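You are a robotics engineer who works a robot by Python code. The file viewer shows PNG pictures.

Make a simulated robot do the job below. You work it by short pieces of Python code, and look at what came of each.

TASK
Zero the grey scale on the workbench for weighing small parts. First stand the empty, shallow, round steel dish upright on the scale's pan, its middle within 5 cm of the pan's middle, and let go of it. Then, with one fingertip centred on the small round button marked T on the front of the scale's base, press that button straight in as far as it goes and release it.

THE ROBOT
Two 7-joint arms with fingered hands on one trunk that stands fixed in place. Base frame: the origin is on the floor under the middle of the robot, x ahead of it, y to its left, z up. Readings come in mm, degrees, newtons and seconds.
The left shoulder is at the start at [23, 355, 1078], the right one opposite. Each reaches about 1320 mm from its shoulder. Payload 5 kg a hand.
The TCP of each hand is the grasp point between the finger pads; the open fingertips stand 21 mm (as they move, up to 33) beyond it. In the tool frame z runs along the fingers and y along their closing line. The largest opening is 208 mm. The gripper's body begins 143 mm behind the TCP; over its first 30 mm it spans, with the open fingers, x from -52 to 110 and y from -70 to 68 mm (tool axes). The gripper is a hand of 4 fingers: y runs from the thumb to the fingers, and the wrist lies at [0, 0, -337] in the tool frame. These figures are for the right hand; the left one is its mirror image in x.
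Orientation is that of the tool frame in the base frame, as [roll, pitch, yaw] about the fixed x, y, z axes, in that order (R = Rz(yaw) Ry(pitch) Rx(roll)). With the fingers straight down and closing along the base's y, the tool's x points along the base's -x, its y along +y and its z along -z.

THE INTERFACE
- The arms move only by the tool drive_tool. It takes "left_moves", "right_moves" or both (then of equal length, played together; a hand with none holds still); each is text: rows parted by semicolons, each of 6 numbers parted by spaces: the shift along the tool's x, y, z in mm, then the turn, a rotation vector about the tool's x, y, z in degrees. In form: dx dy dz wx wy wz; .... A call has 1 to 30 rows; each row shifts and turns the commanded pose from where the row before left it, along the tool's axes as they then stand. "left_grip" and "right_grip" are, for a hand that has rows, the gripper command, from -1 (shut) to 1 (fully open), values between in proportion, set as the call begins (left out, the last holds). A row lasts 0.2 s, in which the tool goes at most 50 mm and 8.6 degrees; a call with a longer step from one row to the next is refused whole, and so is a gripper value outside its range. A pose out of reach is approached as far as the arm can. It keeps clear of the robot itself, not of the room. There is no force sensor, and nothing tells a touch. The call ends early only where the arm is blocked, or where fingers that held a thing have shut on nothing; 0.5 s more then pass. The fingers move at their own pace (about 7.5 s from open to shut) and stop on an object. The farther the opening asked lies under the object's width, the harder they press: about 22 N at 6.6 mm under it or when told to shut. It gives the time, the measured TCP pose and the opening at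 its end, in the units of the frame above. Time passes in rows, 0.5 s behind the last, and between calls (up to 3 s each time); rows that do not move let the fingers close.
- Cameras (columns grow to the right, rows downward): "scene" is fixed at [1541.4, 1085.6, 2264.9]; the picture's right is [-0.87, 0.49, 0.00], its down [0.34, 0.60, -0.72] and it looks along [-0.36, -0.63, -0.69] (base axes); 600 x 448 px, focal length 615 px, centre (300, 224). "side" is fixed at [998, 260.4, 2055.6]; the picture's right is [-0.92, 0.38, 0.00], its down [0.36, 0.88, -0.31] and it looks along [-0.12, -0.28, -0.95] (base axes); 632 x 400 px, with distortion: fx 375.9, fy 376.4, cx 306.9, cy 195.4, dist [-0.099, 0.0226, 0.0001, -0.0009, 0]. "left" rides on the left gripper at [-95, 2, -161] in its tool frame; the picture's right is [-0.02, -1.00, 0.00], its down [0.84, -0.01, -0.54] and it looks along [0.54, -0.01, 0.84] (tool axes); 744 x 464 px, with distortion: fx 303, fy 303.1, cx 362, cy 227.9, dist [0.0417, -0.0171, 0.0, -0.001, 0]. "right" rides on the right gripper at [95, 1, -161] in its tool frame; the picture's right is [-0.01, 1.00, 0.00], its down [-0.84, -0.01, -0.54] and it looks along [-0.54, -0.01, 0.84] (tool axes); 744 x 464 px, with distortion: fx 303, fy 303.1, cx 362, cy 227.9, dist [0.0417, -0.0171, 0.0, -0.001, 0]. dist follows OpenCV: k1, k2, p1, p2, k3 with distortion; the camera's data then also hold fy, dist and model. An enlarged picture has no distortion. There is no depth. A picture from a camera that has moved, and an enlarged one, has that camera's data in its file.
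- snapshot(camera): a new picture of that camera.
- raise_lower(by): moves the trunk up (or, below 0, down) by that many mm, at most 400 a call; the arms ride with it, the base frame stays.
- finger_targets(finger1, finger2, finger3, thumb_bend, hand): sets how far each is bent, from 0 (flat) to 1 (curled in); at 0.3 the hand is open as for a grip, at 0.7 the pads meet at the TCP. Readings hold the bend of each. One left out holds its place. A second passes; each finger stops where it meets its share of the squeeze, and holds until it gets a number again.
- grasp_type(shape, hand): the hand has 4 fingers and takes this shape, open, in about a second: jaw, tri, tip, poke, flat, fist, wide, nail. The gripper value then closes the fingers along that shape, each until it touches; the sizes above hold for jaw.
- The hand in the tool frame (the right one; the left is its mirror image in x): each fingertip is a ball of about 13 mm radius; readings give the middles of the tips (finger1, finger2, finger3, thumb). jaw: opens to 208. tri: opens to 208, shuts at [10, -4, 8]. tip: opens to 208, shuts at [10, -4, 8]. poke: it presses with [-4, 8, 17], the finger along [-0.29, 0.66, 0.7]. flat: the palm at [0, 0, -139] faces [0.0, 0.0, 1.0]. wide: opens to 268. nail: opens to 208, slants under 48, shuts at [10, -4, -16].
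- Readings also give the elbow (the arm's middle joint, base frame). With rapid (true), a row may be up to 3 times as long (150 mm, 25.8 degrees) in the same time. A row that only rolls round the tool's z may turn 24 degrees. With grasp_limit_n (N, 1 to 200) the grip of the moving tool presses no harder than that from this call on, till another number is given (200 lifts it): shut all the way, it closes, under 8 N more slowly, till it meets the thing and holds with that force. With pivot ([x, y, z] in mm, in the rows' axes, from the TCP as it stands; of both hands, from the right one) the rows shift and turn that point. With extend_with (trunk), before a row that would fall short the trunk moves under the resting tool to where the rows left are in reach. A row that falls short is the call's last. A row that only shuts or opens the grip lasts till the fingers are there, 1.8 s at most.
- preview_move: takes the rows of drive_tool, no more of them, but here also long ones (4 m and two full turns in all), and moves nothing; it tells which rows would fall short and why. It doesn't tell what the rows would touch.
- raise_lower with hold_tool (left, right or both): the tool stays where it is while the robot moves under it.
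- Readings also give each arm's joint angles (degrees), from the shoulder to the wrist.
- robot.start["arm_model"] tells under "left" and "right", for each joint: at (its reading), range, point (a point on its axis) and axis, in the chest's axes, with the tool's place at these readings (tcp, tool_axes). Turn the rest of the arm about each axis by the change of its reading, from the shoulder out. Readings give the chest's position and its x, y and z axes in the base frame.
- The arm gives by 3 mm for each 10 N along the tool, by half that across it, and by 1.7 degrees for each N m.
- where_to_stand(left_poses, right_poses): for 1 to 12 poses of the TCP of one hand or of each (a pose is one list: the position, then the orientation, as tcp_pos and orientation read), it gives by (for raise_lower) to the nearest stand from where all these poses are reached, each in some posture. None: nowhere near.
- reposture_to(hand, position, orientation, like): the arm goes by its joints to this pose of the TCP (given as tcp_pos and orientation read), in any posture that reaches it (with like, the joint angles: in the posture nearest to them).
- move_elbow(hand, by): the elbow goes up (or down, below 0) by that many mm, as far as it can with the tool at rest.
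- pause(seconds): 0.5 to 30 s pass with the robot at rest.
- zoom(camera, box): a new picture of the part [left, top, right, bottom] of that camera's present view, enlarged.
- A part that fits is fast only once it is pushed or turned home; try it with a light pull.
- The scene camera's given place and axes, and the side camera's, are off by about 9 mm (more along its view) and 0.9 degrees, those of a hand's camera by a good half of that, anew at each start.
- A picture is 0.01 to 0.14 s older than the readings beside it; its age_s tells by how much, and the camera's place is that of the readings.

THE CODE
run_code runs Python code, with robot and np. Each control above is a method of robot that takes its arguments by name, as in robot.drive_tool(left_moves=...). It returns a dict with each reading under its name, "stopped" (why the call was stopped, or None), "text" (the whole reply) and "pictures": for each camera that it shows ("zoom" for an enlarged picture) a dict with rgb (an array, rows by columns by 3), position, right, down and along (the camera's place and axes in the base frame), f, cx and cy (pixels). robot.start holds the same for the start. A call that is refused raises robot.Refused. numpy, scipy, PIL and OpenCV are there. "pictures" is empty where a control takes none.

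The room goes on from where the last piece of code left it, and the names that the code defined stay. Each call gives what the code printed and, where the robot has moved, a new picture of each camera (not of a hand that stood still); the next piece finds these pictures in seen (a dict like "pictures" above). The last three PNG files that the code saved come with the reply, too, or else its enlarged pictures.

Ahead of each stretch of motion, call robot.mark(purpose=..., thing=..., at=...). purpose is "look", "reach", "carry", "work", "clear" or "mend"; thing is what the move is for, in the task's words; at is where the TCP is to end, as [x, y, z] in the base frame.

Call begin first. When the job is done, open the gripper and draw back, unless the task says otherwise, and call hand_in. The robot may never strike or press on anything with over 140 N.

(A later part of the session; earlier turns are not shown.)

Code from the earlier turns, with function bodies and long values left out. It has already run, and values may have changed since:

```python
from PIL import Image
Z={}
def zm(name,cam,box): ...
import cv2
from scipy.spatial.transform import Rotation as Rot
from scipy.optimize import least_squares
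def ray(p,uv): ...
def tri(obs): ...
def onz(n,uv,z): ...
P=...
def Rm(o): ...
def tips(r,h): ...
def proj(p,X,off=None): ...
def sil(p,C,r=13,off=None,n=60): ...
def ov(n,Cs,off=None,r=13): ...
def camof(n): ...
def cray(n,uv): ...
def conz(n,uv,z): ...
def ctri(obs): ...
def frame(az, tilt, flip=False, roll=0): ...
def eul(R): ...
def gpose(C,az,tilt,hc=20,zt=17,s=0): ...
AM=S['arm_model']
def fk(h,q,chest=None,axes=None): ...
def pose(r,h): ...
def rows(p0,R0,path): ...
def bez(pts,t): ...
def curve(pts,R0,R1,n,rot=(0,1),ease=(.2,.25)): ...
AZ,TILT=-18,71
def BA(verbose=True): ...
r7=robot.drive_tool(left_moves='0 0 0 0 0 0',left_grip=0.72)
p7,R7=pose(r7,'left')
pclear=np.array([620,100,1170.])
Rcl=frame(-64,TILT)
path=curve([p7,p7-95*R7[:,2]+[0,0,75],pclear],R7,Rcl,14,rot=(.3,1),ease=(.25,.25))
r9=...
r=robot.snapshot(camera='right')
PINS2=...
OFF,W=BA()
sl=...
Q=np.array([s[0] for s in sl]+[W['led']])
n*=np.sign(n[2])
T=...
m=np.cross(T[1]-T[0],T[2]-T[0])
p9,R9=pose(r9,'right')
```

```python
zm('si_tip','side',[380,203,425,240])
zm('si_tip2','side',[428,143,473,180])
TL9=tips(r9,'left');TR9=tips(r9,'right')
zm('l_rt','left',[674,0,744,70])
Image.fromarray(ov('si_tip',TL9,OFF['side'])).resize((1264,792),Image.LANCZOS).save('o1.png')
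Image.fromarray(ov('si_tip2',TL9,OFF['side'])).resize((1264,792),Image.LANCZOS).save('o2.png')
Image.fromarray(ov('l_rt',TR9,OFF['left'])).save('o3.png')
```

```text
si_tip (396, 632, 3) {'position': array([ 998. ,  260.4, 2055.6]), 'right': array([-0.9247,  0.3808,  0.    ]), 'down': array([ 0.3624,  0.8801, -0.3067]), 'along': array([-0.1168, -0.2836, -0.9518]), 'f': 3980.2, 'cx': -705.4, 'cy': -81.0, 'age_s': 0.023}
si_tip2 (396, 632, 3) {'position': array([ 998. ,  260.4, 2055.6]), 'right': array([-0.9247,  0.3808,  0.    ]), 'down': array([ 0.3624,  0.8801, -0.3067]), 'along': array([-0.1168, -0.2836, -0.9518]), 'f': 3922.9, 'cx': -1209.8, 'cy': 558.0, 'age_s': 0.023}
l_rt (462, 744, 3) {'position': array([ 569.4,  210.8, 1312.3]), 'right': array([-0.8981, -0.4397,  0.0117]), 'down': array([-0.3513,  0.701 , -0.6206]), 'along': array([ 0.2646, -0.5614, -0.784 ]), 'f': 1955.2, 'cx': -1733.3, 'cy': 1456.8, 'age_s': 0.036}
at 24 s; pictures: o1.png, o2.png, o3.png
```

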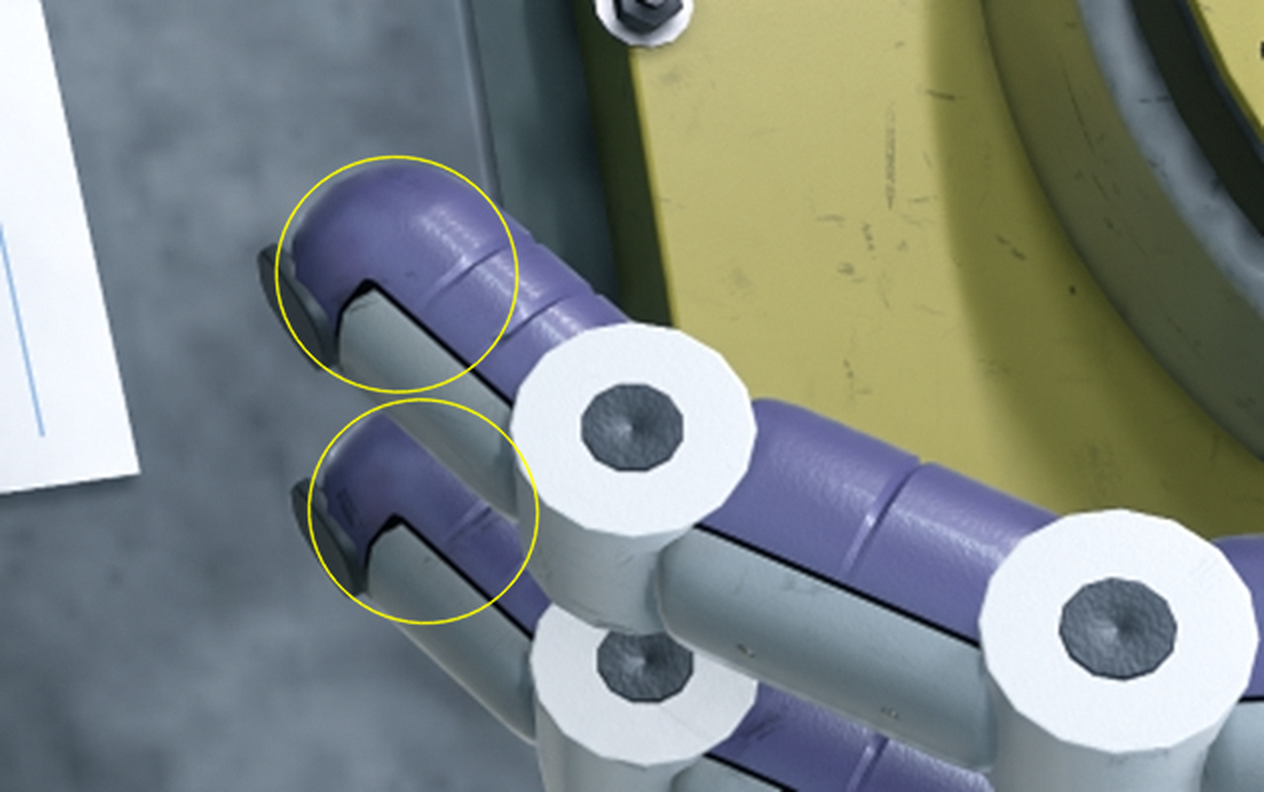

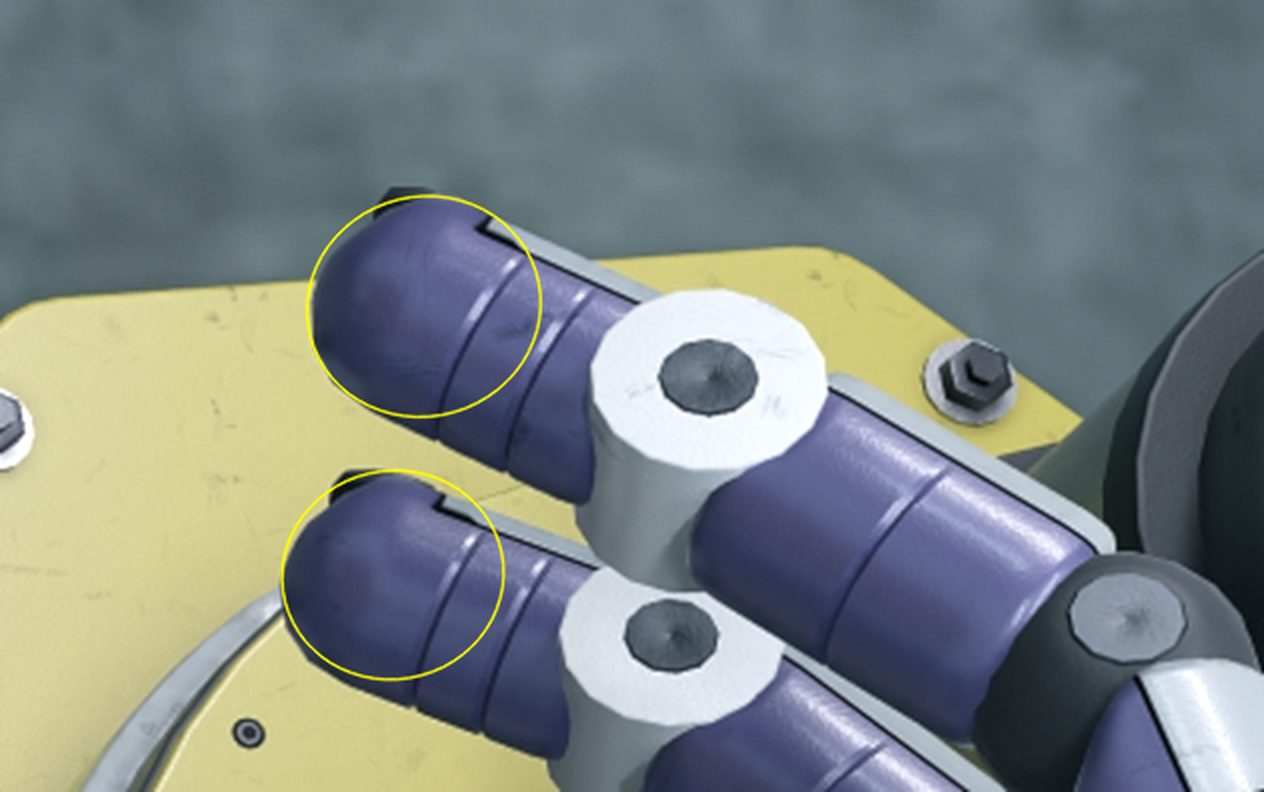

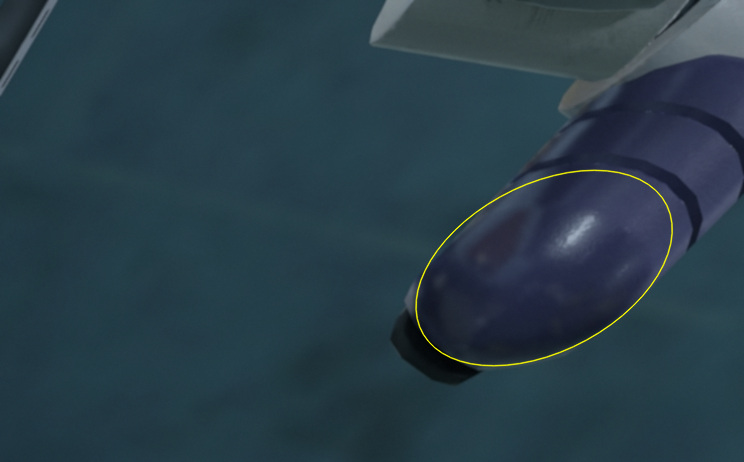

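```python
B=W['btn'].copy();yaw=np.radians(-18.1)
u=np.array([np.cos(yaw),np.sin(yaw),0]);v=np.array([-u[1],u[0],0]);N=-u*np.sin(np.radians(30))+np.array([0,0,np.cos(np.radians(30))]);up=np.cross(v,N);print(N,up)
F=np.array([-.29,.66,.7]);F/=np.linalg.norm(F);TIP=np.array(r9['right_fingertips'][3])
from scipy.spatial import cKDTree
env=[]
for b in np.arange(-90,215,4):
    for a in np.arange(-48,48,3): env.append(B-3.5*N+a*up+b*v)
    for z in np.arange(880,918,4): q=B-44*u+b*v;env.append([q[0],q[1],z])
    for a in np.arange(49,340,5): q=B+a*u+b*v;env.append([q[0],q[1],984])
for b in np.arange(-330,400,6):
    for a in np.arange(-58,100,6): q=B+a*u+b*v;env.append([q[0],q[1],882])
for b in np.arange(-240,-100,6):
    for a in np.arange(60,240,6): q=B+a*u+b*v;env.append([q[0],q[1],935])
for z in np.arange(950,1130,8):
    for a in np.arange(0,6.3,.4): env.append([665+40*np.cos(a),-500+45*np.sin(a),z])
for a in np.arange(0,6.3,.05): env.append([752+75*np.cos(a),-267+75*np.sin(a),1024])
tree=cKDTree(np.array(env))
HS=[]
def seg(a,b,r): 
    for t in np.linspace(0,1,6): HS.append(list(np.array(a)*(1-t)+np.array(b)*t)+[r])
for x,s in((29,1),(-29,1),(-29,-1)):
    seg((x,s*16,-49),(x,s*50,-39),15);seg((x,s*50,-39),(x,s*92,-74),18);seg((x,s*92,-74),(x,s*50,-150),20)
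seg((20,-50,-70),(29,-50,-150),18);seg((0,0,-190),(0,0,-337),70);seg((95,0,-161),(95,0,-165),25)
HS=np.array(HS)
def ik(h,p,R,q0):
    lo,hi=np.array(AM[h]['range']).T
    def rs(q):
        a,b,_=fk(h,q);return np.r_[a-p,Rot.from_matrix(b.T@R).as_rotvec(degrees=True)*5,(q-q0)*.02]
    so=least_squares(rs,np.clip(q0,lo+.1,hi-.1),bounds=(lo,hi));return so.x,np.linalg.norm(so.fun[:6])
def pressR(ang,phi):
    l=np.array([F[0],F[1],0]);l/=np.linalg.norm(l);a=np.radians(ang)
    d=l*np.sin(a)+np.array([0,0,1])*np.cos(a);e=l*np.cos(a)-np.array([0,0,1])*np.sin(a)
    eb=up*np.cos(np.radians(phi))+v*np.sin(np.radians(phi))
    return np.stack([-N,eb,np.cross(-N,eb)],1)@np.stack([d,e,np.cross(d,e)],1).T
q0=np.array(r9['right_joint angles'])
for ang in(20,26,32,38,45):
    for phi in(-135,-120,-90,-60,0,45,70,90,110,125,140):
        R=pressR(ang,phi);p=B+N*(13-4)-R@TIP
        c=(tree.query(p+HS[:,:3]@R.T)[0]-HS[:,3]).min()
        if c<6: continue
        q,e=ik('right',p,R,q0)
        print(ang,phi,'clear %.0f'%c,'turn %.0f'%np.degrees(Rot.from_matrix(R9.T@R).magnitude()),'wrist',(p-337*R[:,2]).round(),q.round(),round(e,1))
```

```text
[-0.47525787  0.15533821  0.8660254 ] [ 0.82317077 -0.26905368  0.5       ]
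20 -135 clear 18 turn 155 wrist [ 294. -263. 1191.] [ 113.   48.  -87.  144. -105.   94.   41.] 44.7
20 -120 clear 18 turn 170 wrist [ 308. -287. 1202.] [ 114.   54.  -88.  144. -102.   87.   21.] 37.8
20 -90 clear 18 turn 162 wrist [ 349. -319. 1231.] [ 167.   42. -147.  144.   91.  -41.  167.] 8.3
20 -60 clear 14 turn 133 wrist [ 402. -322. 1260.] [ 160.   47. -140.  138.  105.  -50.  125.] 0.0
20 0 clear 7 turn 77 wrist [ 483. -245. 1291.] [ 151.   33. -147.  105.  -28.   67.  172.] 214.6
20 45 clear 7 turn 40 wrist [ 483. -158. 1276.] [ 161.   11. -147.  115.  -38.   65.  172.] 75.4
20 70 clear 18 turn 31 wrist [ 458. -119. 1255.] [ 166.    2. -147.  124.  -48.   57.  172.] 5.5
20 90 clear 18 turn 37 wrist [ 428. -101. 1235.] [ 157.   11. -135.  127.  -66.   70.  172.] 0.0
20 110 clear 18 turn 50 wrist [ 393.  -96. 1215.] [ 134.   24. -112.  131.  -84.   98.  166.] 0.0
20 125 clear 18 turn 62 wrist [ 367. -101. 1202.] [ 134.   24. -112.  135.  -89.   98.  155.] 0.0
20 140 clear 18 turn 75 wrist [ 342. -113. 1190.] [ 135.   24. -112.  139.  -93.   97.  144.] 0.0
26 -135 clear 11 turn 157 wrist [ 274. -281. 1167.] [  93.   47.  -66.  144. -112.  105.   34.] 67.0
26 -120 clear 11 turn 171 wrist [ 292. -312. 1182.] [  92.   55.  -64.  144. -107.   94.   13.] 56.4
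26 -90 clear 11 turn 160 wrist [ 346. -353. 1219.] [ 165.   51. -147.  144.   90.  -41.  161.] 15.0
26 -60 clear 9 turn 132 wrist [ 413. -356. 1257.] [ 155.   55. -135.  137.  106.  -53.  119.] 0.0
26 70 clear 11 turn 34 wrist [ 483.  -95. 1248.] [ 163.   -1. -147.  120.  -45.   62.  172.] 0.0
26 90 clear 11 turn 39 wrist [ 445.  -72. 1223.] [ 155.    7. -135.  124.  -64.   75.  172.] 0.0
26 110 clear 11 turn 52 wrist [ 400.  -65. 1197.] [ 134.   19. -114.  129.  -83.  101.  168.] 0.0
26 125 clear 11 turn 64 wrist [ 366.  -72. 1180.] [ 134.   18. -114.  133.  -88.  101.  158.] 0.0
26 140 clear 11 turn 77 wrist [ 334.  -88. 1165.] [ 135.   19. -115.  138.  -93.  100.  148.] 0.0
at 24 s; pictures: none, as the robot has not moved
```

```python
Rb=pressR(26,106)
def tcp_for(gap,tip=TIP): return B+N*(13+gap)-Rb@tip
ph=tcp_for(12)
path=curve([p9,ph+110*N,ph],R9,Rb,15,rot=(0,.85),ease=(.2,.45))
r=robot.preview_move(right_moves=rows(p9,R9,path+[(tcp_for(-7),Rb),(tcp_for(30),Rb),(tcp_for(170),Rb)]));print(r['text']);print(rows(p9,R9,path))
if r['text'].startswith('every row'):
    robot.mark(purpose='reach',thing='button marked T',at=[float(x) for x in tcp_for(0)])
    r10=robot.drive_tool(right_moves=rows(p9,R9,path));print(r10['text'],ph)
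    t=tips(r10,'right')[3];print('tip off (up,left,normal)',((t-B)@np.array([up,v,N]).T).round(1))
    zm('sc_hov','scene',[324,135,384,180]);zm('si_hov','side',[340,88,410,132]);zm('r_hov','right',[290,150,430,250])
```

```text
every row is in reach
right fingertips at the last pose, as now bent (base frame): [[411.0, -200.0, 1129.0], [465.0, -182.0, 1142.0], [468.0, -206.0, 1163.0], [459.0, -233.0, 1103.0]]
-4.17 0.88 6.83 1.34 -0.82 -0.77; -7.34 1.71 12.38 2.41 -1.47 -1.39; -10.18 2.80 18.08 3.48 -2.13 -2.01; -11.06 3.85 21.13 4.01 -2.45 -2.31; -10.25 4.61 21.38 4.01 -2.45 -2.31; -9.45 5.41 21.56 4.01 -2.45 -2.31; -8.64 6.24 21.68 4.01 -2.45 -2.31; -7.82 7.08 21.73 4.01 -2.45 -2.31; -6.80 7.71 21.07 3.89 -2.38 -2.25; -5.29 7.51 18.41 3.42 -2.09 -1.97; -4.04 7.03 15.75 2.94 -1.80 -1.70; -3.01 6.30 13.11 0.33 -0.20 -0.19; -2.30 5.02 10.64 0.00 0.00 0.00; -1.68 3.75 8.15 0.00 0.00 0.00; -1.12 2.53 5.62 0.00 0.00 0.00
time: 27.4
left_tcp_pos: [620.3, 99.3, 1169.9]
left_orientation: [179.6, 71.0, 115.3]
left_gripper_width: 176.5
left_shape: jaw
left_bend: [0.36, 0.36, 0.36, 0.37]
left_fingertips: [[-29.7, 101.7, 8.9], [28.6, 102.8, 8.0], [29.1, -102.8, 9.1], [-29.6, -102.1, 8.3]]
left_joint angles: [123.5, 62.9, -100.6, 127.4, -67.1, 25.1, -89.8]
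left_elbow: [249.1, 792.5, 1215.2]
right_tcp_pos: [534.5, -256.4, 974.1]
right_orientation: [-137.6, 13.5, -159.9]
right_gripper_width: 0.0
right_shape: poke
right_bend: [0.8, 0.8, 0.8, 0.3]
right_fingertips: [[28.3, 18.3, -53.1], [-28.6, 17.7, -53.2], [-29.3, -17.8, -53.1], [-0.1, -0.6, 8.3]]
right_joint angles: [140.2, 16.9, -117.5, 128.0, -77.6, 95.5, 169.4]
right_elbow: [357.6, -472.3, 1444.0]
right joints allow a turn about the tool's z of: [0.0, -340.0]
trunk travel left (down, up): [-456.0, 165.0]
chest position: [4.1, 0.2, 1079.2]
chest axes: [[0.9999, 0.0, -0.0109], [0.0, 1.0, 0.0], [0.0109, 0.0, 0.9999]] [ 535.11773706 -255.44494315  974.37146908]
tip off (up,left,normal) [ 4.5 -2.6 24.5]
sc_hov (448, 600, 3) {'position': array([1541.4, 1085.6, 2264.9]), 'right': array([-0.8699,  0.4932,  0.    ]), 'down': array([ 0.3424,  0.6038, -0.7199]), 'along': array([-0.3551, -0.6262, -0.6941]), 'f': 6127.0, 'cx': -237.6, 'cy': 886.0, 'age_s': 0.03}
si_hov (396, 632, 3) {'position': array([ 998. ,  260.4, 2055.6]), 'right': array([-0.9247,  0.3808,  0.    ]), 'down': array([ 0.3624,  0.8801, -0.3067]), 'along': array([-0.1168, -0.2836, -0.9518]), 'f': 3271.7, 'cx': -284.9, 'cy': 949.0, 'age_s': 0.02}
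r_hov (462, 744, 3) {'position': array([ 386.1, -193.3, 1066.4]), 'right': array([-0.0906,  0.7518, -0.6532]), 'down': array([0.5571, 0.5819, 0.5924]), 'along': array([ 0.8255, -0.3102, -0.4715]), 'f': 1402.4, 'cx': 380.7, 'cy': 359.5, 'age_s': 0.026}
at 27 s; pictures: scene, right, side, sc_hov.png, si_hov.png, r_hov.png
```

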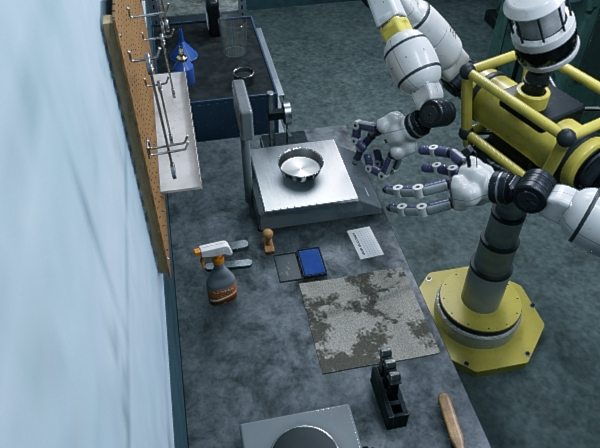

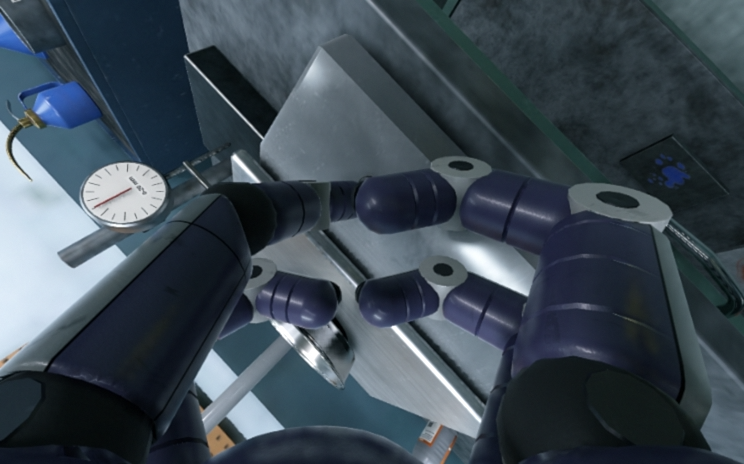

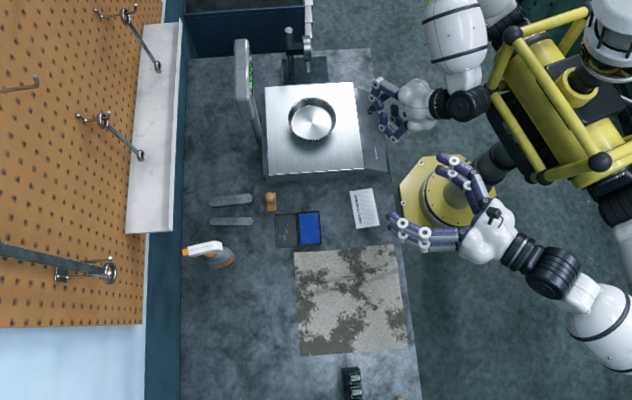

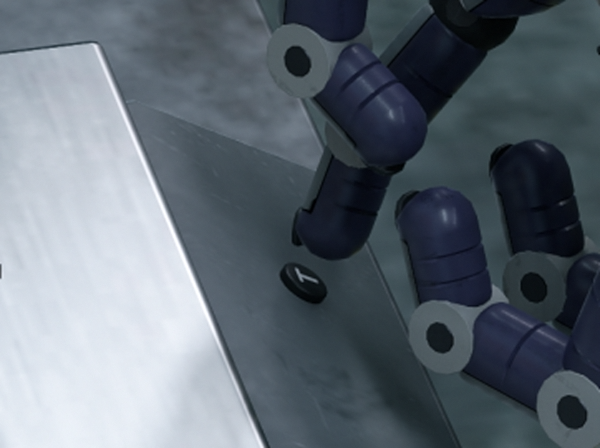

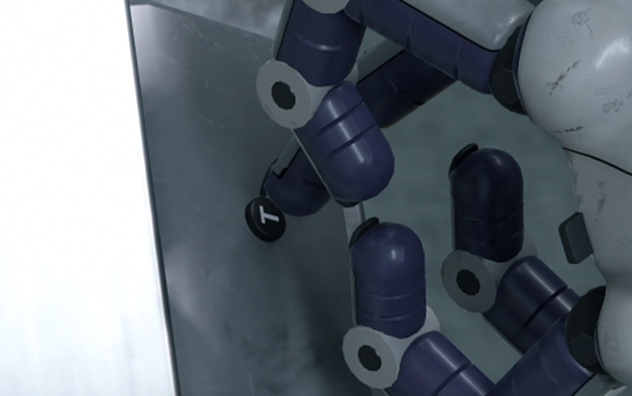

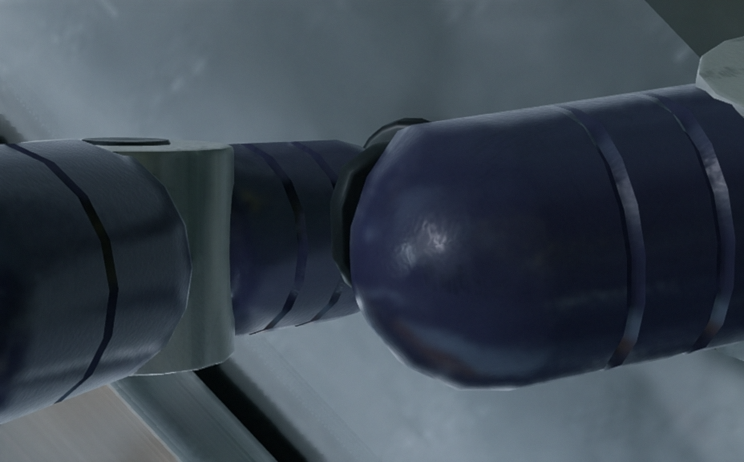

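```python
zm('l_hov','left',[446,140,526,195])
def ovb(n,t,box=None,k=3):
    p=Z[n];f=OFF[camof(n)];im=(255*(p['rgb']/255.)**.6).astype(np.uint8)
    c=proj(p,B,f)[0];x0,y0=int(c[0]-90),int(max(0,c[1]-130))
    im=cv2.resize(im[y0:y0+220,x0:x0+220],None,fx=k,fy=k,interpolation=cv2.INTER_CUBIC)
    a=np.linspace(0,2*np.pi,50)
    for s,col in((sil(p,t,13,f),(255,255,0)),(proj(p,B+8.7*(np.outer(np.cos(a),up)+np.outer(np.sin(a),v)),f),(255,0,0)),(proj(p,np.array([B,B+25*N]),f),(0,255,0))):
        cv2.polylines(im,[np.round((s-[x0,y0])*k*16).astype(np.int32)],True,col,1,cv2.LINE_AA,4)
    return im
t=tips(r10,'right')[3]
Image.fromarray(np.vstack([np.hstack([ovb('sc_hov',t),ovb('si_hov',t)]),np.hstack([ovb('l_hov',t),ovb('r_hov',t)])])).save('o1.png')
zm('l_disp','left',[230,0,430,120]);zm('si_disp','side',[215,35,295,105]);
```

```text
l_hov (462, 744, 3) {'position': array([ 569.3,  210.7, 1312.4]), 'right': array([-0.8981, -0.4396,  0.0114]), 'down': array([-0.3511,  0.7012, -0.6206]), 'along': array([ 0.2648, -0.5613, -0.784 ]), 'f': 2554.7, 'cx': -665.4, 'cy': 736.5, 'age_s': 0.033}
l_disp (462, 744, 3) {'position': array([ 569.3,  210.7, 1312.4]), 'right': array([-0.8981, -0.4396,  0.0114]), 'down': array([-0.3511,  0.7012, -0.6206]), 'along': array([ 0.2648, -0.5613, -0.784 ]), 'f': 1139.1, 'cx': 489.8, 'cy': 851.7, 'age_s': 0.033}
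si_disp (396, 632, 3) {'position': array([ 998. ,  260.4, 2055.6]), 'right': array([-0.9247,  0.3808,  0.    ]), 'down': array([ 0.3624,  0.8801, -0.3067]), 'along': array([-0.1168, -0.2836, -0.9518]), 'f': 2032.1, 'cx': 602.3, 'cy': 886.4, 'age_s': 0.02}
at 27 s; pictures: o1.png, l_disp.png, si_disp.png
```

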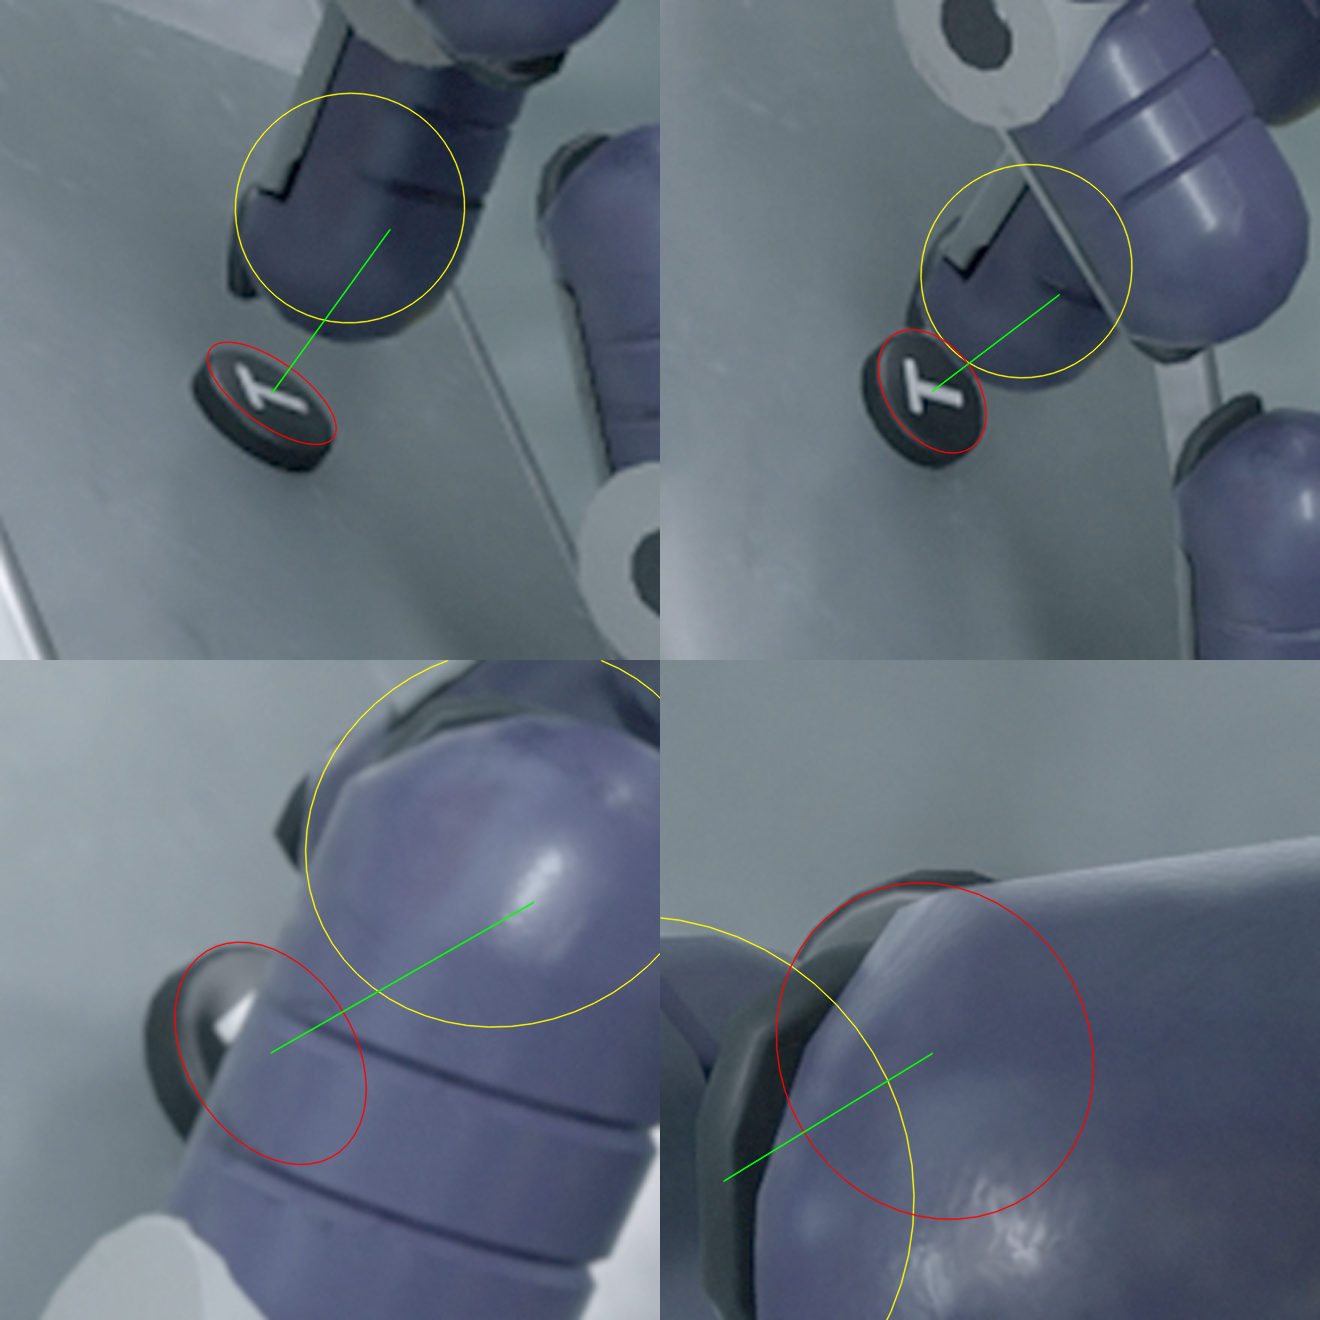

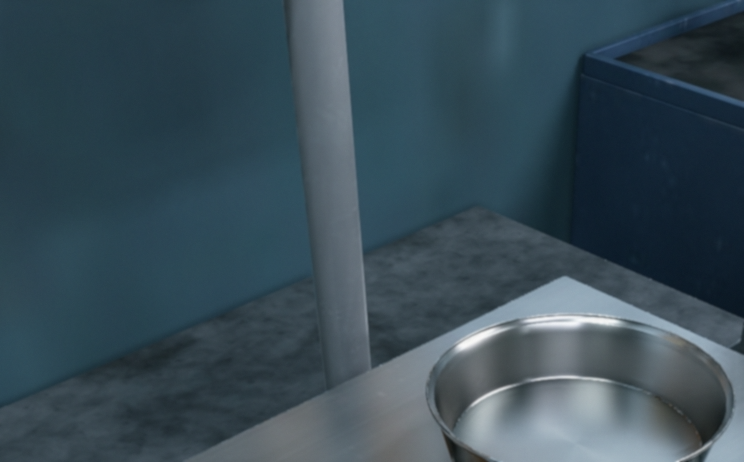

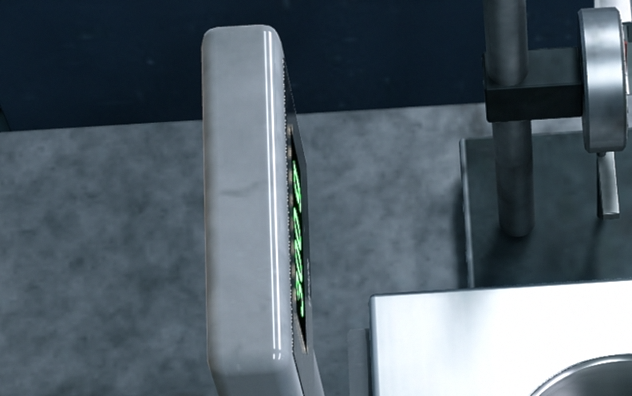

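```python
def disp(name):
    p=zm(name,'side',[232,52,272,100])
    o=W['panBR']*0+conz('si_disp',(287,230),1288)
    a,b=np.meshgrid(np.linspace(100,-100,600),np.linspace(0,-130,390))
    X=o+a.reshape(-1,1)*v+b.reshape(-1,1)*np.array([0,0,1.])
    m=proj(p,X,OFF['side']).reshape(390,600,2).astype(np.float32)
    return cv2.remap(p['rgb'],m[...,0],m[...,1],cv2.INTER_CUBIC)
d0=disp('si_d0')
p10,R10=pose(r10,'right')
c=-3.9*up+1.3*v
path=[(p10+c*a-N*d,R10) for a,d in((.6,2.5),(1,5.5),(1,8.5),(1,11),(1,13),(1,15),(1,16.5),(1,17.5))]
robot.mark(purpose='work',thing='button marked T',at=[float(x) for x in path[-1][0]])
r11=robot.drive_tool(right_moves=rows(p10,R10,path))
E=np.array([up,v,N]);t=tips(r11,'right')[3]
print(r11['stopped'],'tcp lag',(E@(np.array(r11['right_tcp_pos'])-path[-1][0])).round(1),r11['right_orientation'],r11['right_fingertips'],'tip',(E@(t-B)).round(1))
zm('sc_pr','scene',[324,135,384,180]);zm('si_pr','side',[340,88,410,132]);zm('l_pr','left',[446,140,526,195])
d1=disp('si_d1')
Image.fromarray(np.hstack([ovb('sc_pr',t),ovb('si_pr',t)])).save('o1.png')
Image.fromarray(np.hstack([d0,d1])).save('o2.png')
Image.fromarray(Z['l_pr']['rgb']).save('o3.png')
```

```text
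si_d0 (396, 632, 3) {'position': array([ 998. ,  260.4, 2055.6]), 'right': array([-0.9247,  0.3808,  0.    ]), 'down': array([ 0.3624,  0.8801, -0.3067]), 'along': array([-0.1168, -0.2836, -0.9518]), 'f': 2985.2, 'cx': 757.9, 'cy': 1157.7, 'age_s': 0.02}
None tcp lag [-0.6  1.4  7.2] [-137.3, 13.7, -159.9] [[28.3, 18.3, -53.1], [-28.6, 17.7, -53.2], [-29.3, -17.8, -53.1], [0.1, -0.6, 9.3]] tip [-0.1 -0.4 13.3]
sc_pr (448, 600, 3) {'position': array([1541.4, 1085.6, 2264.9]), 'right': array([-0.8699,  0.4932,  0.    ]), 'down': array([ 0.3424,  0.6038, -0.7199]), 'along': array([-0.3551, -0.6262, -0.6941]), 'f': 6127.0, 'cx': -237.6, 'cy': 886.0, 'age_s': 0.045}
si_pr (396, 632, 3) {'position': array([ 998. ,  260.4, 2055.6]), 'right': array([-0.9247,  0.3808,  0.    ]), 'down': array([ 0.3624,  0.8801, -0.3067]), 'along': array([-0.1168, -0.2836, -0.9518]), 'f': 3271.7, 'cx': -284.9, 'cy': 949.0, 'age_s': 0.035}
l_pr (462, 744, 3) {'position': array([ 567. ,  210.5, 1311.4]), 'right': array([-0.8987, -0.4384,  0.0106]), 'down': array([-0.3491,  0.7003, -0.6227]), 'along': array([ 0.2656, -0.5633, -0.7824]), 'f': 2554.7, 'cx': -665.4, 'cy': 736.5, 'age_s': 0.048}
si_d1 (396, 632, 3) {'position': array([ 998. ,  260.4, 2055.6]), 'right': array([-0.9247,  0.3808,  0.    ]), 'down': array([ 0.3624,  0.8801, -0.3067]), 'along': array([-0.1168, -0.2836, -0.9518]), 'f': 2985.2, 'cx': 757.9, 'cy': 1157.7, 'age_s': 0.035}
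at 29 s; pictures: scene, right, side, o1.png, o2.png, o3.png
```

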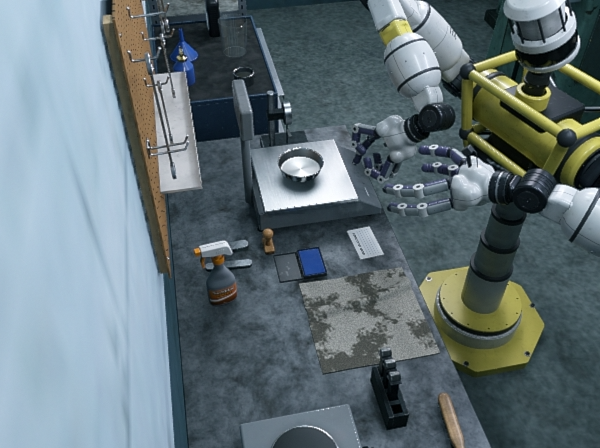

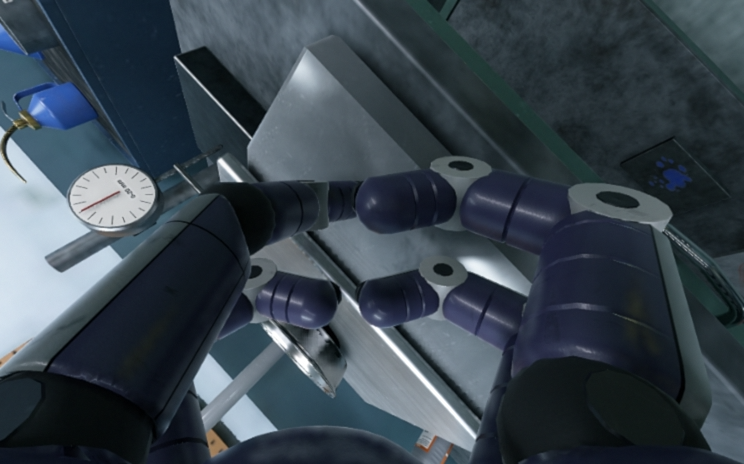

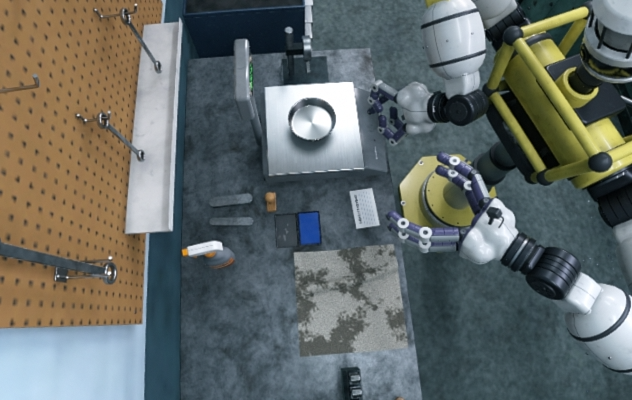

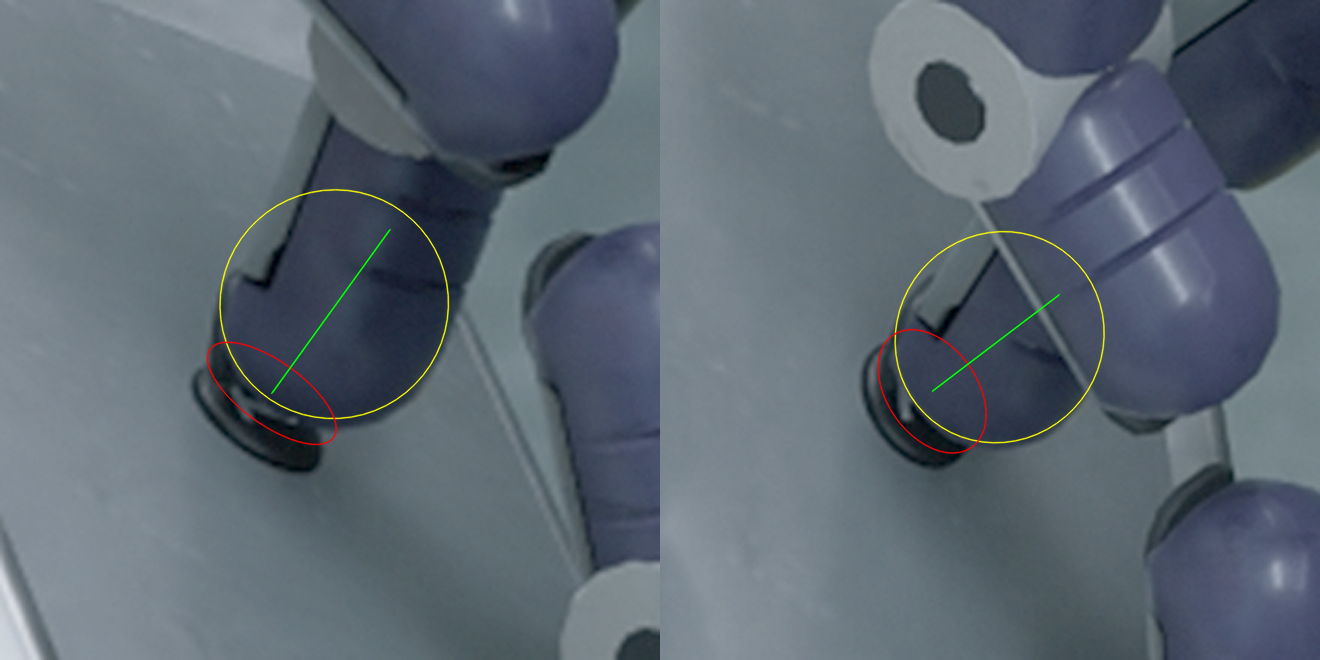

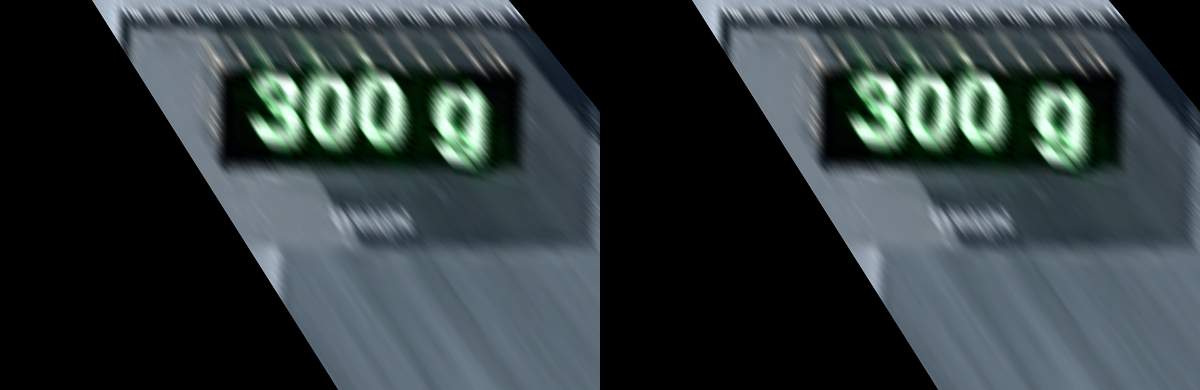

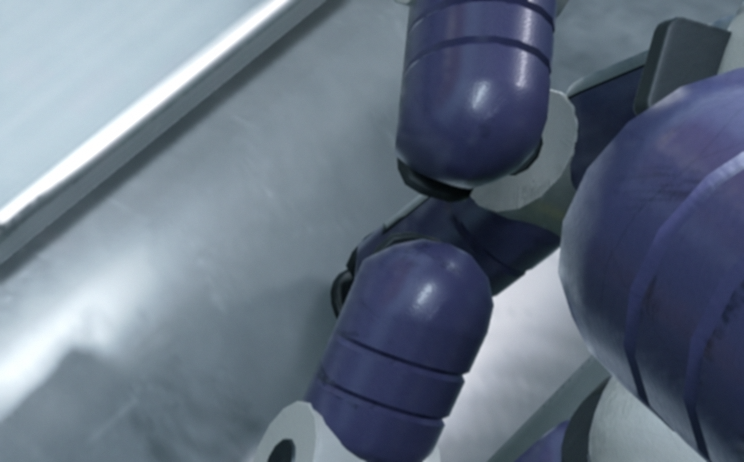

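```python
zm('sc_pr2','scene',[324,135,384,180]);zm('si_pr2','side',[340,88,410,132])
def crop(n,ds,k=7):
    p=Z[n];f=OFF[camof(n)];im=(255*np.clip(p['rgb']/255.*1.6,0,1)**.55).astype(np.uint8)
    c=proj(p,B,f)[0];x0,y0=int(c[0]-42),int(c[1]-35)
    im=cv2.resize(im[y0:y0+75,x0:x0+85],None,fx=k,fy=k,interpolation=cv2.INTER_CUBIC)
    a=np.linspace(-1.2,2.6,9)
    for d,col in zip(ds,((255,0,0),(0,255,0),(255,255,0))):
        for s in proj(p,B-d*N+8.7*(np.outer(np.cos(a),up)+np.outer(np.sin(a),v)),f):
            cv2.circle(im,tuple(int(x) for x in np.round((s-[x0,y0])*k)),2,col,-1)
    return im
ds=(0,2,4)
Image.fromarray(np.vstack([np.hstack([crop('sc_hov',ds),crop('sc_pr2',ds)]),np.hstack([crop('si_hov',ds),crop('si_pr2',ds)])])).save('o1.png')
Image.fromarray(disp('si_d2')).save('o2.png')
```

```text
sc_pr2 (448, 600, 3) {'position': array([1541.4, 1085.6, 2264.9]), 'right': array([-0.8699,  0.4932,  0.    ]), 'down': array([ 0.3424,  0.6038, -0.7199]), 'along': array([-0.3551, -0.6262, -0.6941]), 'f': 6127.0, 'cx': -237.6, 'cy': 886.0, 'age_s': 0.045}
si_pr2 (396, 632, 3) {'position': array([ 998. ,  260.4, 2055.6]), 'right': array([-0.9247,  0.3808,  0.    ]), 'down': array([ 0.3624,  0.8801, -0.3067]), 'along': array([-0.1168, -0.2836, -0.9518]), 'f': 3271.7, 'cx': -284.9, 'cy': 949.0, 'age_s': 0.035}
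si_d2 (396, 632, 3) {'position': array([ 998. ,  260.4, 2055.6]), 'right': array([-0.9247,  0.3808,  0.    ]), 'down': array([ 0.3624,  0.8801, -0.3067]), 'along': array([-0.1168, -0.2836, -0.9518]), 'f': 2985.2, 'cx': 757.9, 'cy': 1157.7, 'age_s': 0.035}
at 29 s; pictures: o1.png, si_d2.png, o2.png
```

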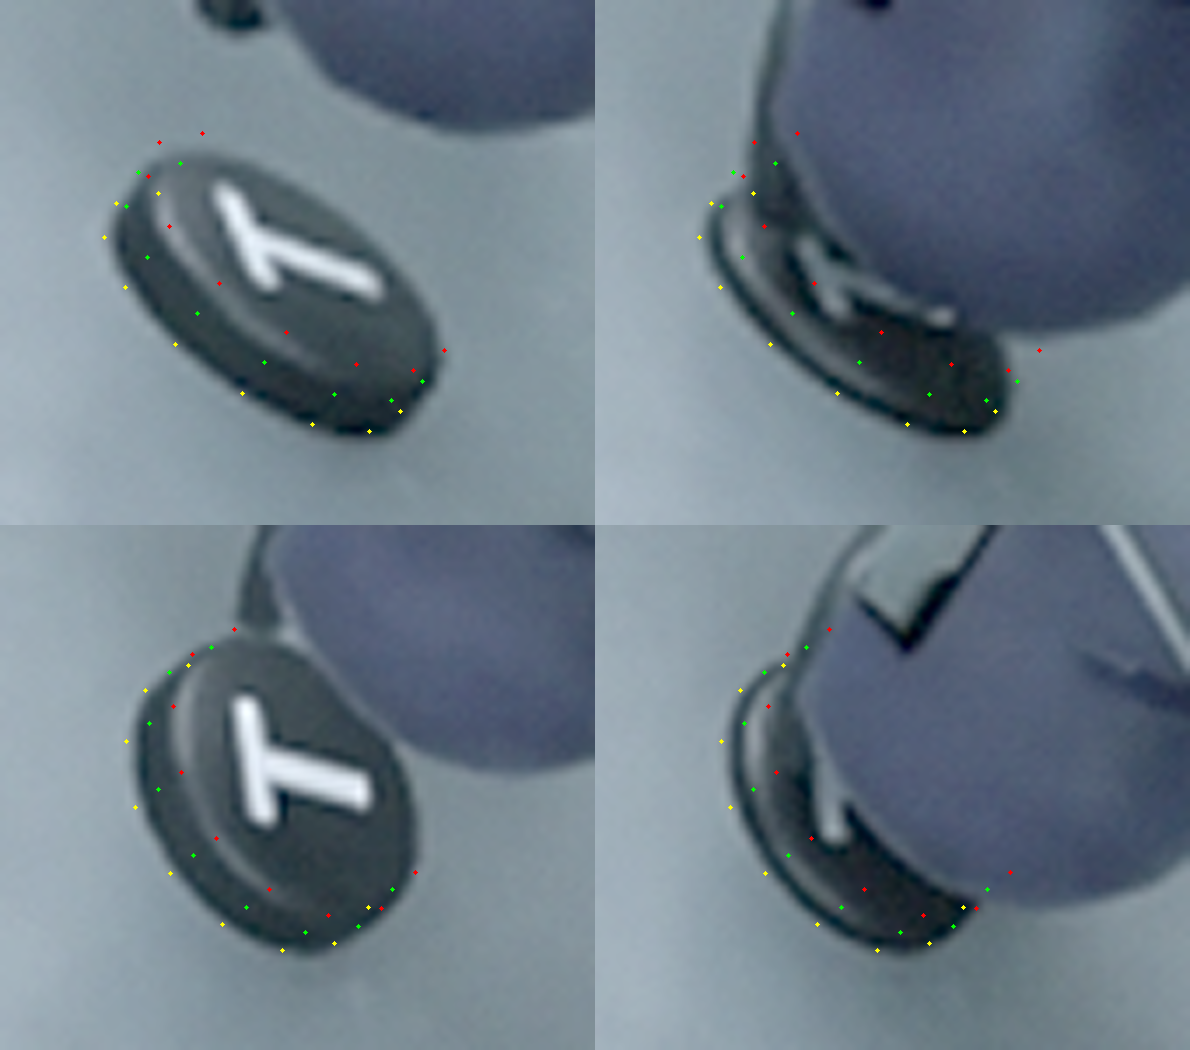

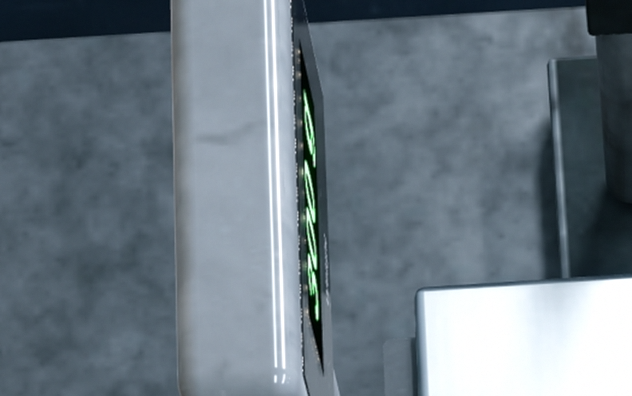

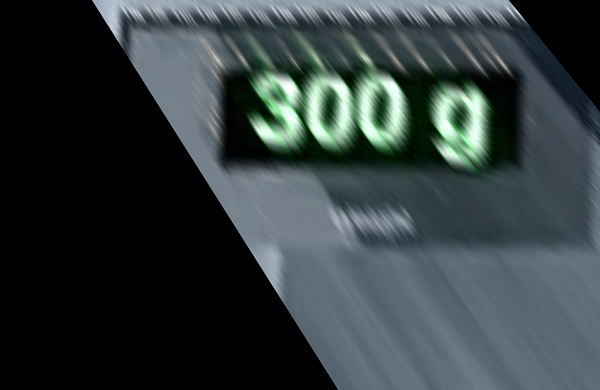

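```python
pc=path[-1][0]
pend=pc+N*190
robot.mark(purpose='clear',thing='button marked T',at=[float(x) for x in pend])
r12=robot.drive_tool(right_moves=rows(pc,R10,[(pc+N*d,R10) for d in(5,12,22,35)]))
t=tips(r12,'right')[3];print(r12['stopped'],(E@(t-B)).round(1))
zm('sc_rel','scene',[324,135,384,180])
Image.fromarray(disp('si_d3')).save('o2.png')
```

```text
None [ 0.9  0.5 40.7]
sc_rel (448, 600, 3) {'position': array([1541.4, 1085.6, 2264.9]), 'right': array([-0.8699,  0.4932,  0.    ]), 'down': array([ 0.3424,  0.6038, -0.7199]), 'along': array([-0.3551, -0.6262, -0.6941]), 'f': 6127.0, 'cx': -237.6, 'cy': 886.0, 'age_s': 0.027}
si_d3 (396, 632, 3) {'position': array([ 998. ,  260.4, 2055.6]), 'right': array([-0.9247,  0.3808,  0.    ]), 'down': array([ 0.3624,  0.8801, -0.3067]), 'along': array([-0.1168, -0.2836, -0.9518]), 'f': 2985.2, 'cx': 757.9, 'cy': 1157.7, 'age_s': 0.051}
at 30 s; pictures: scene, right, side, sc_rel.png, si_d3.png, o2.png
```

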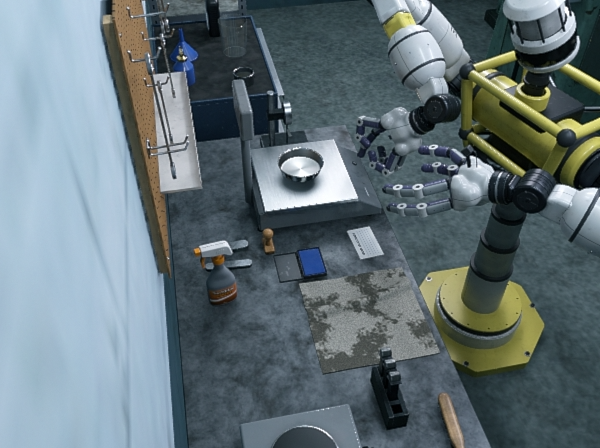

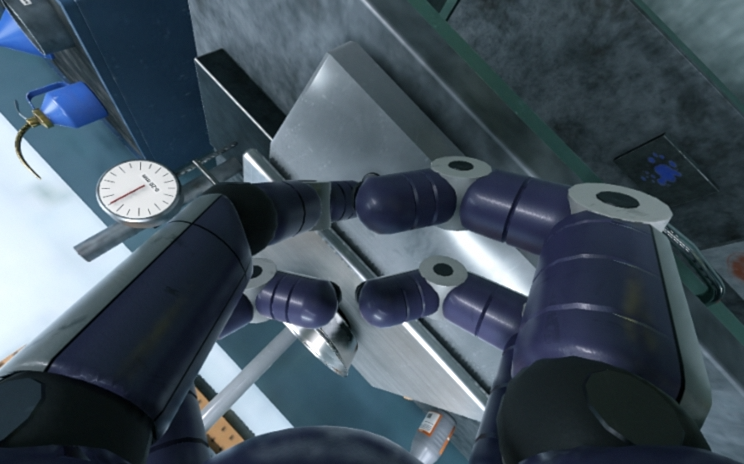

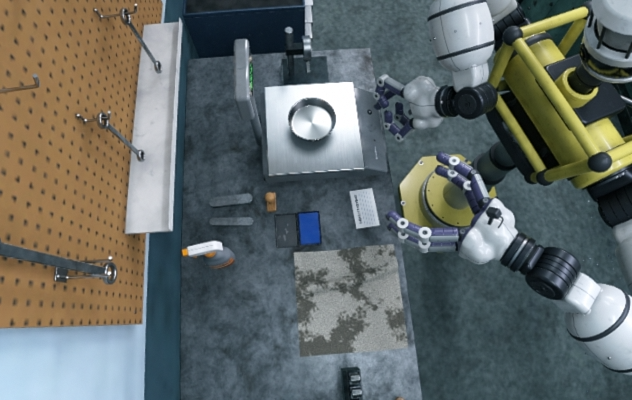

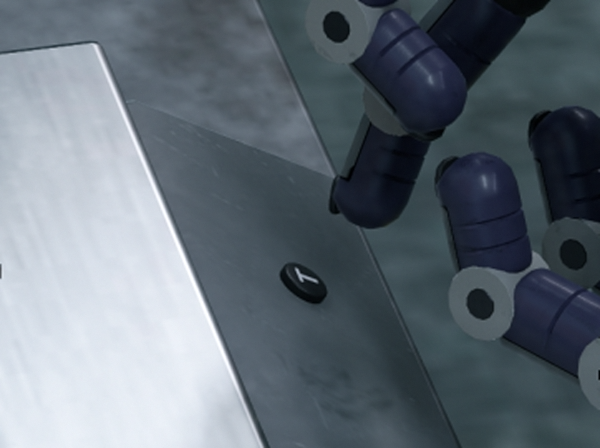

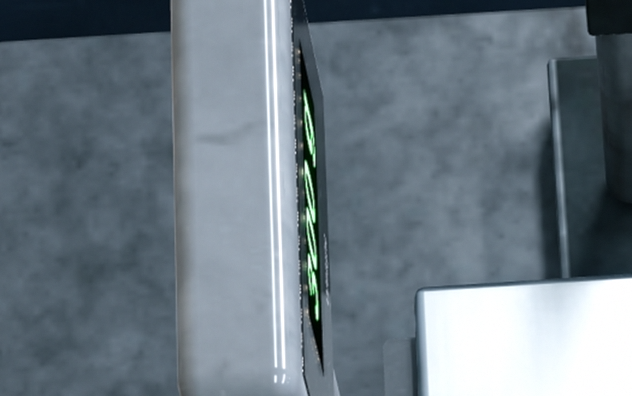

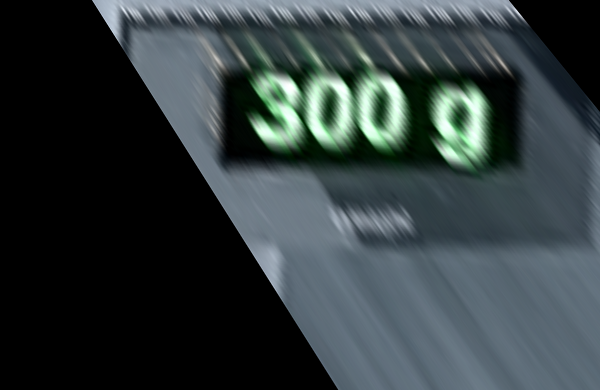

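```python
def rect(name):
    p=Z[name];o=conz('si_disp',(287,230),1288)
    a,b=np.meshgrid(np.linspace(100,-100,600),np.linspace(0,-130,390))
    X=o+a.reshape(-1,1)*v+b.reshape(-1,1)*np.array([0,0,1.])
    m=proj(p,X,OFF['side']).reshape(390,600,2).astype(np.float32)
    return cv2.remap(p['rgb'],m[...,0],m[...,1],cv2.INTER_CUBIC)
zm('si_scale2','side',[235,70,410,181]);Z['side9']=robot.snapshot(camera='side')['pictures']['side']
zm('l_v2','left',[340,60,620,240])
Image.fromarray(np.vstack([np.hstack([rect('si_scale'),rect('si_scale2')]),np.hstack([rect('side0'),rect('side9')])])).save('o1.png')
Image.fromarray(np.hstack([Z['si_scale']['rgb'],Z['si_scale2']['rgb']])).save('o2.png')
```

```text
si_scale2 (396, 632, 3) {'position': array([ 998. ,  260.4, 2055.6]), 'right': array([-0.9247,  0.3808,  0.    ]), 'down': array([ 0.3624,  0.8801, -0.3067]), 'along': array([-0.1168, -0.2836, -0.9518]), 'f': 1312.9, 'cx': 259.5, 'cy': 445.9, 'age_s': 0.051}
l_v2 (462, 744, 3) {'position': array([ 568.6,  210.9, 1312.7]), 'right': array([-0.8984, -0.4391,  0.0126]), 'down': array([-0.3513,  0.7009, -0.6208]), 'along': array([ 0.2637, -0.5622, -0.7839]), 'f': 785.9, 'cx': 71.9, 'cy': 430.3, 'age_s': 0.031}
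at 30 s; pictures: l_v2.png, o1.png, o2.png
```

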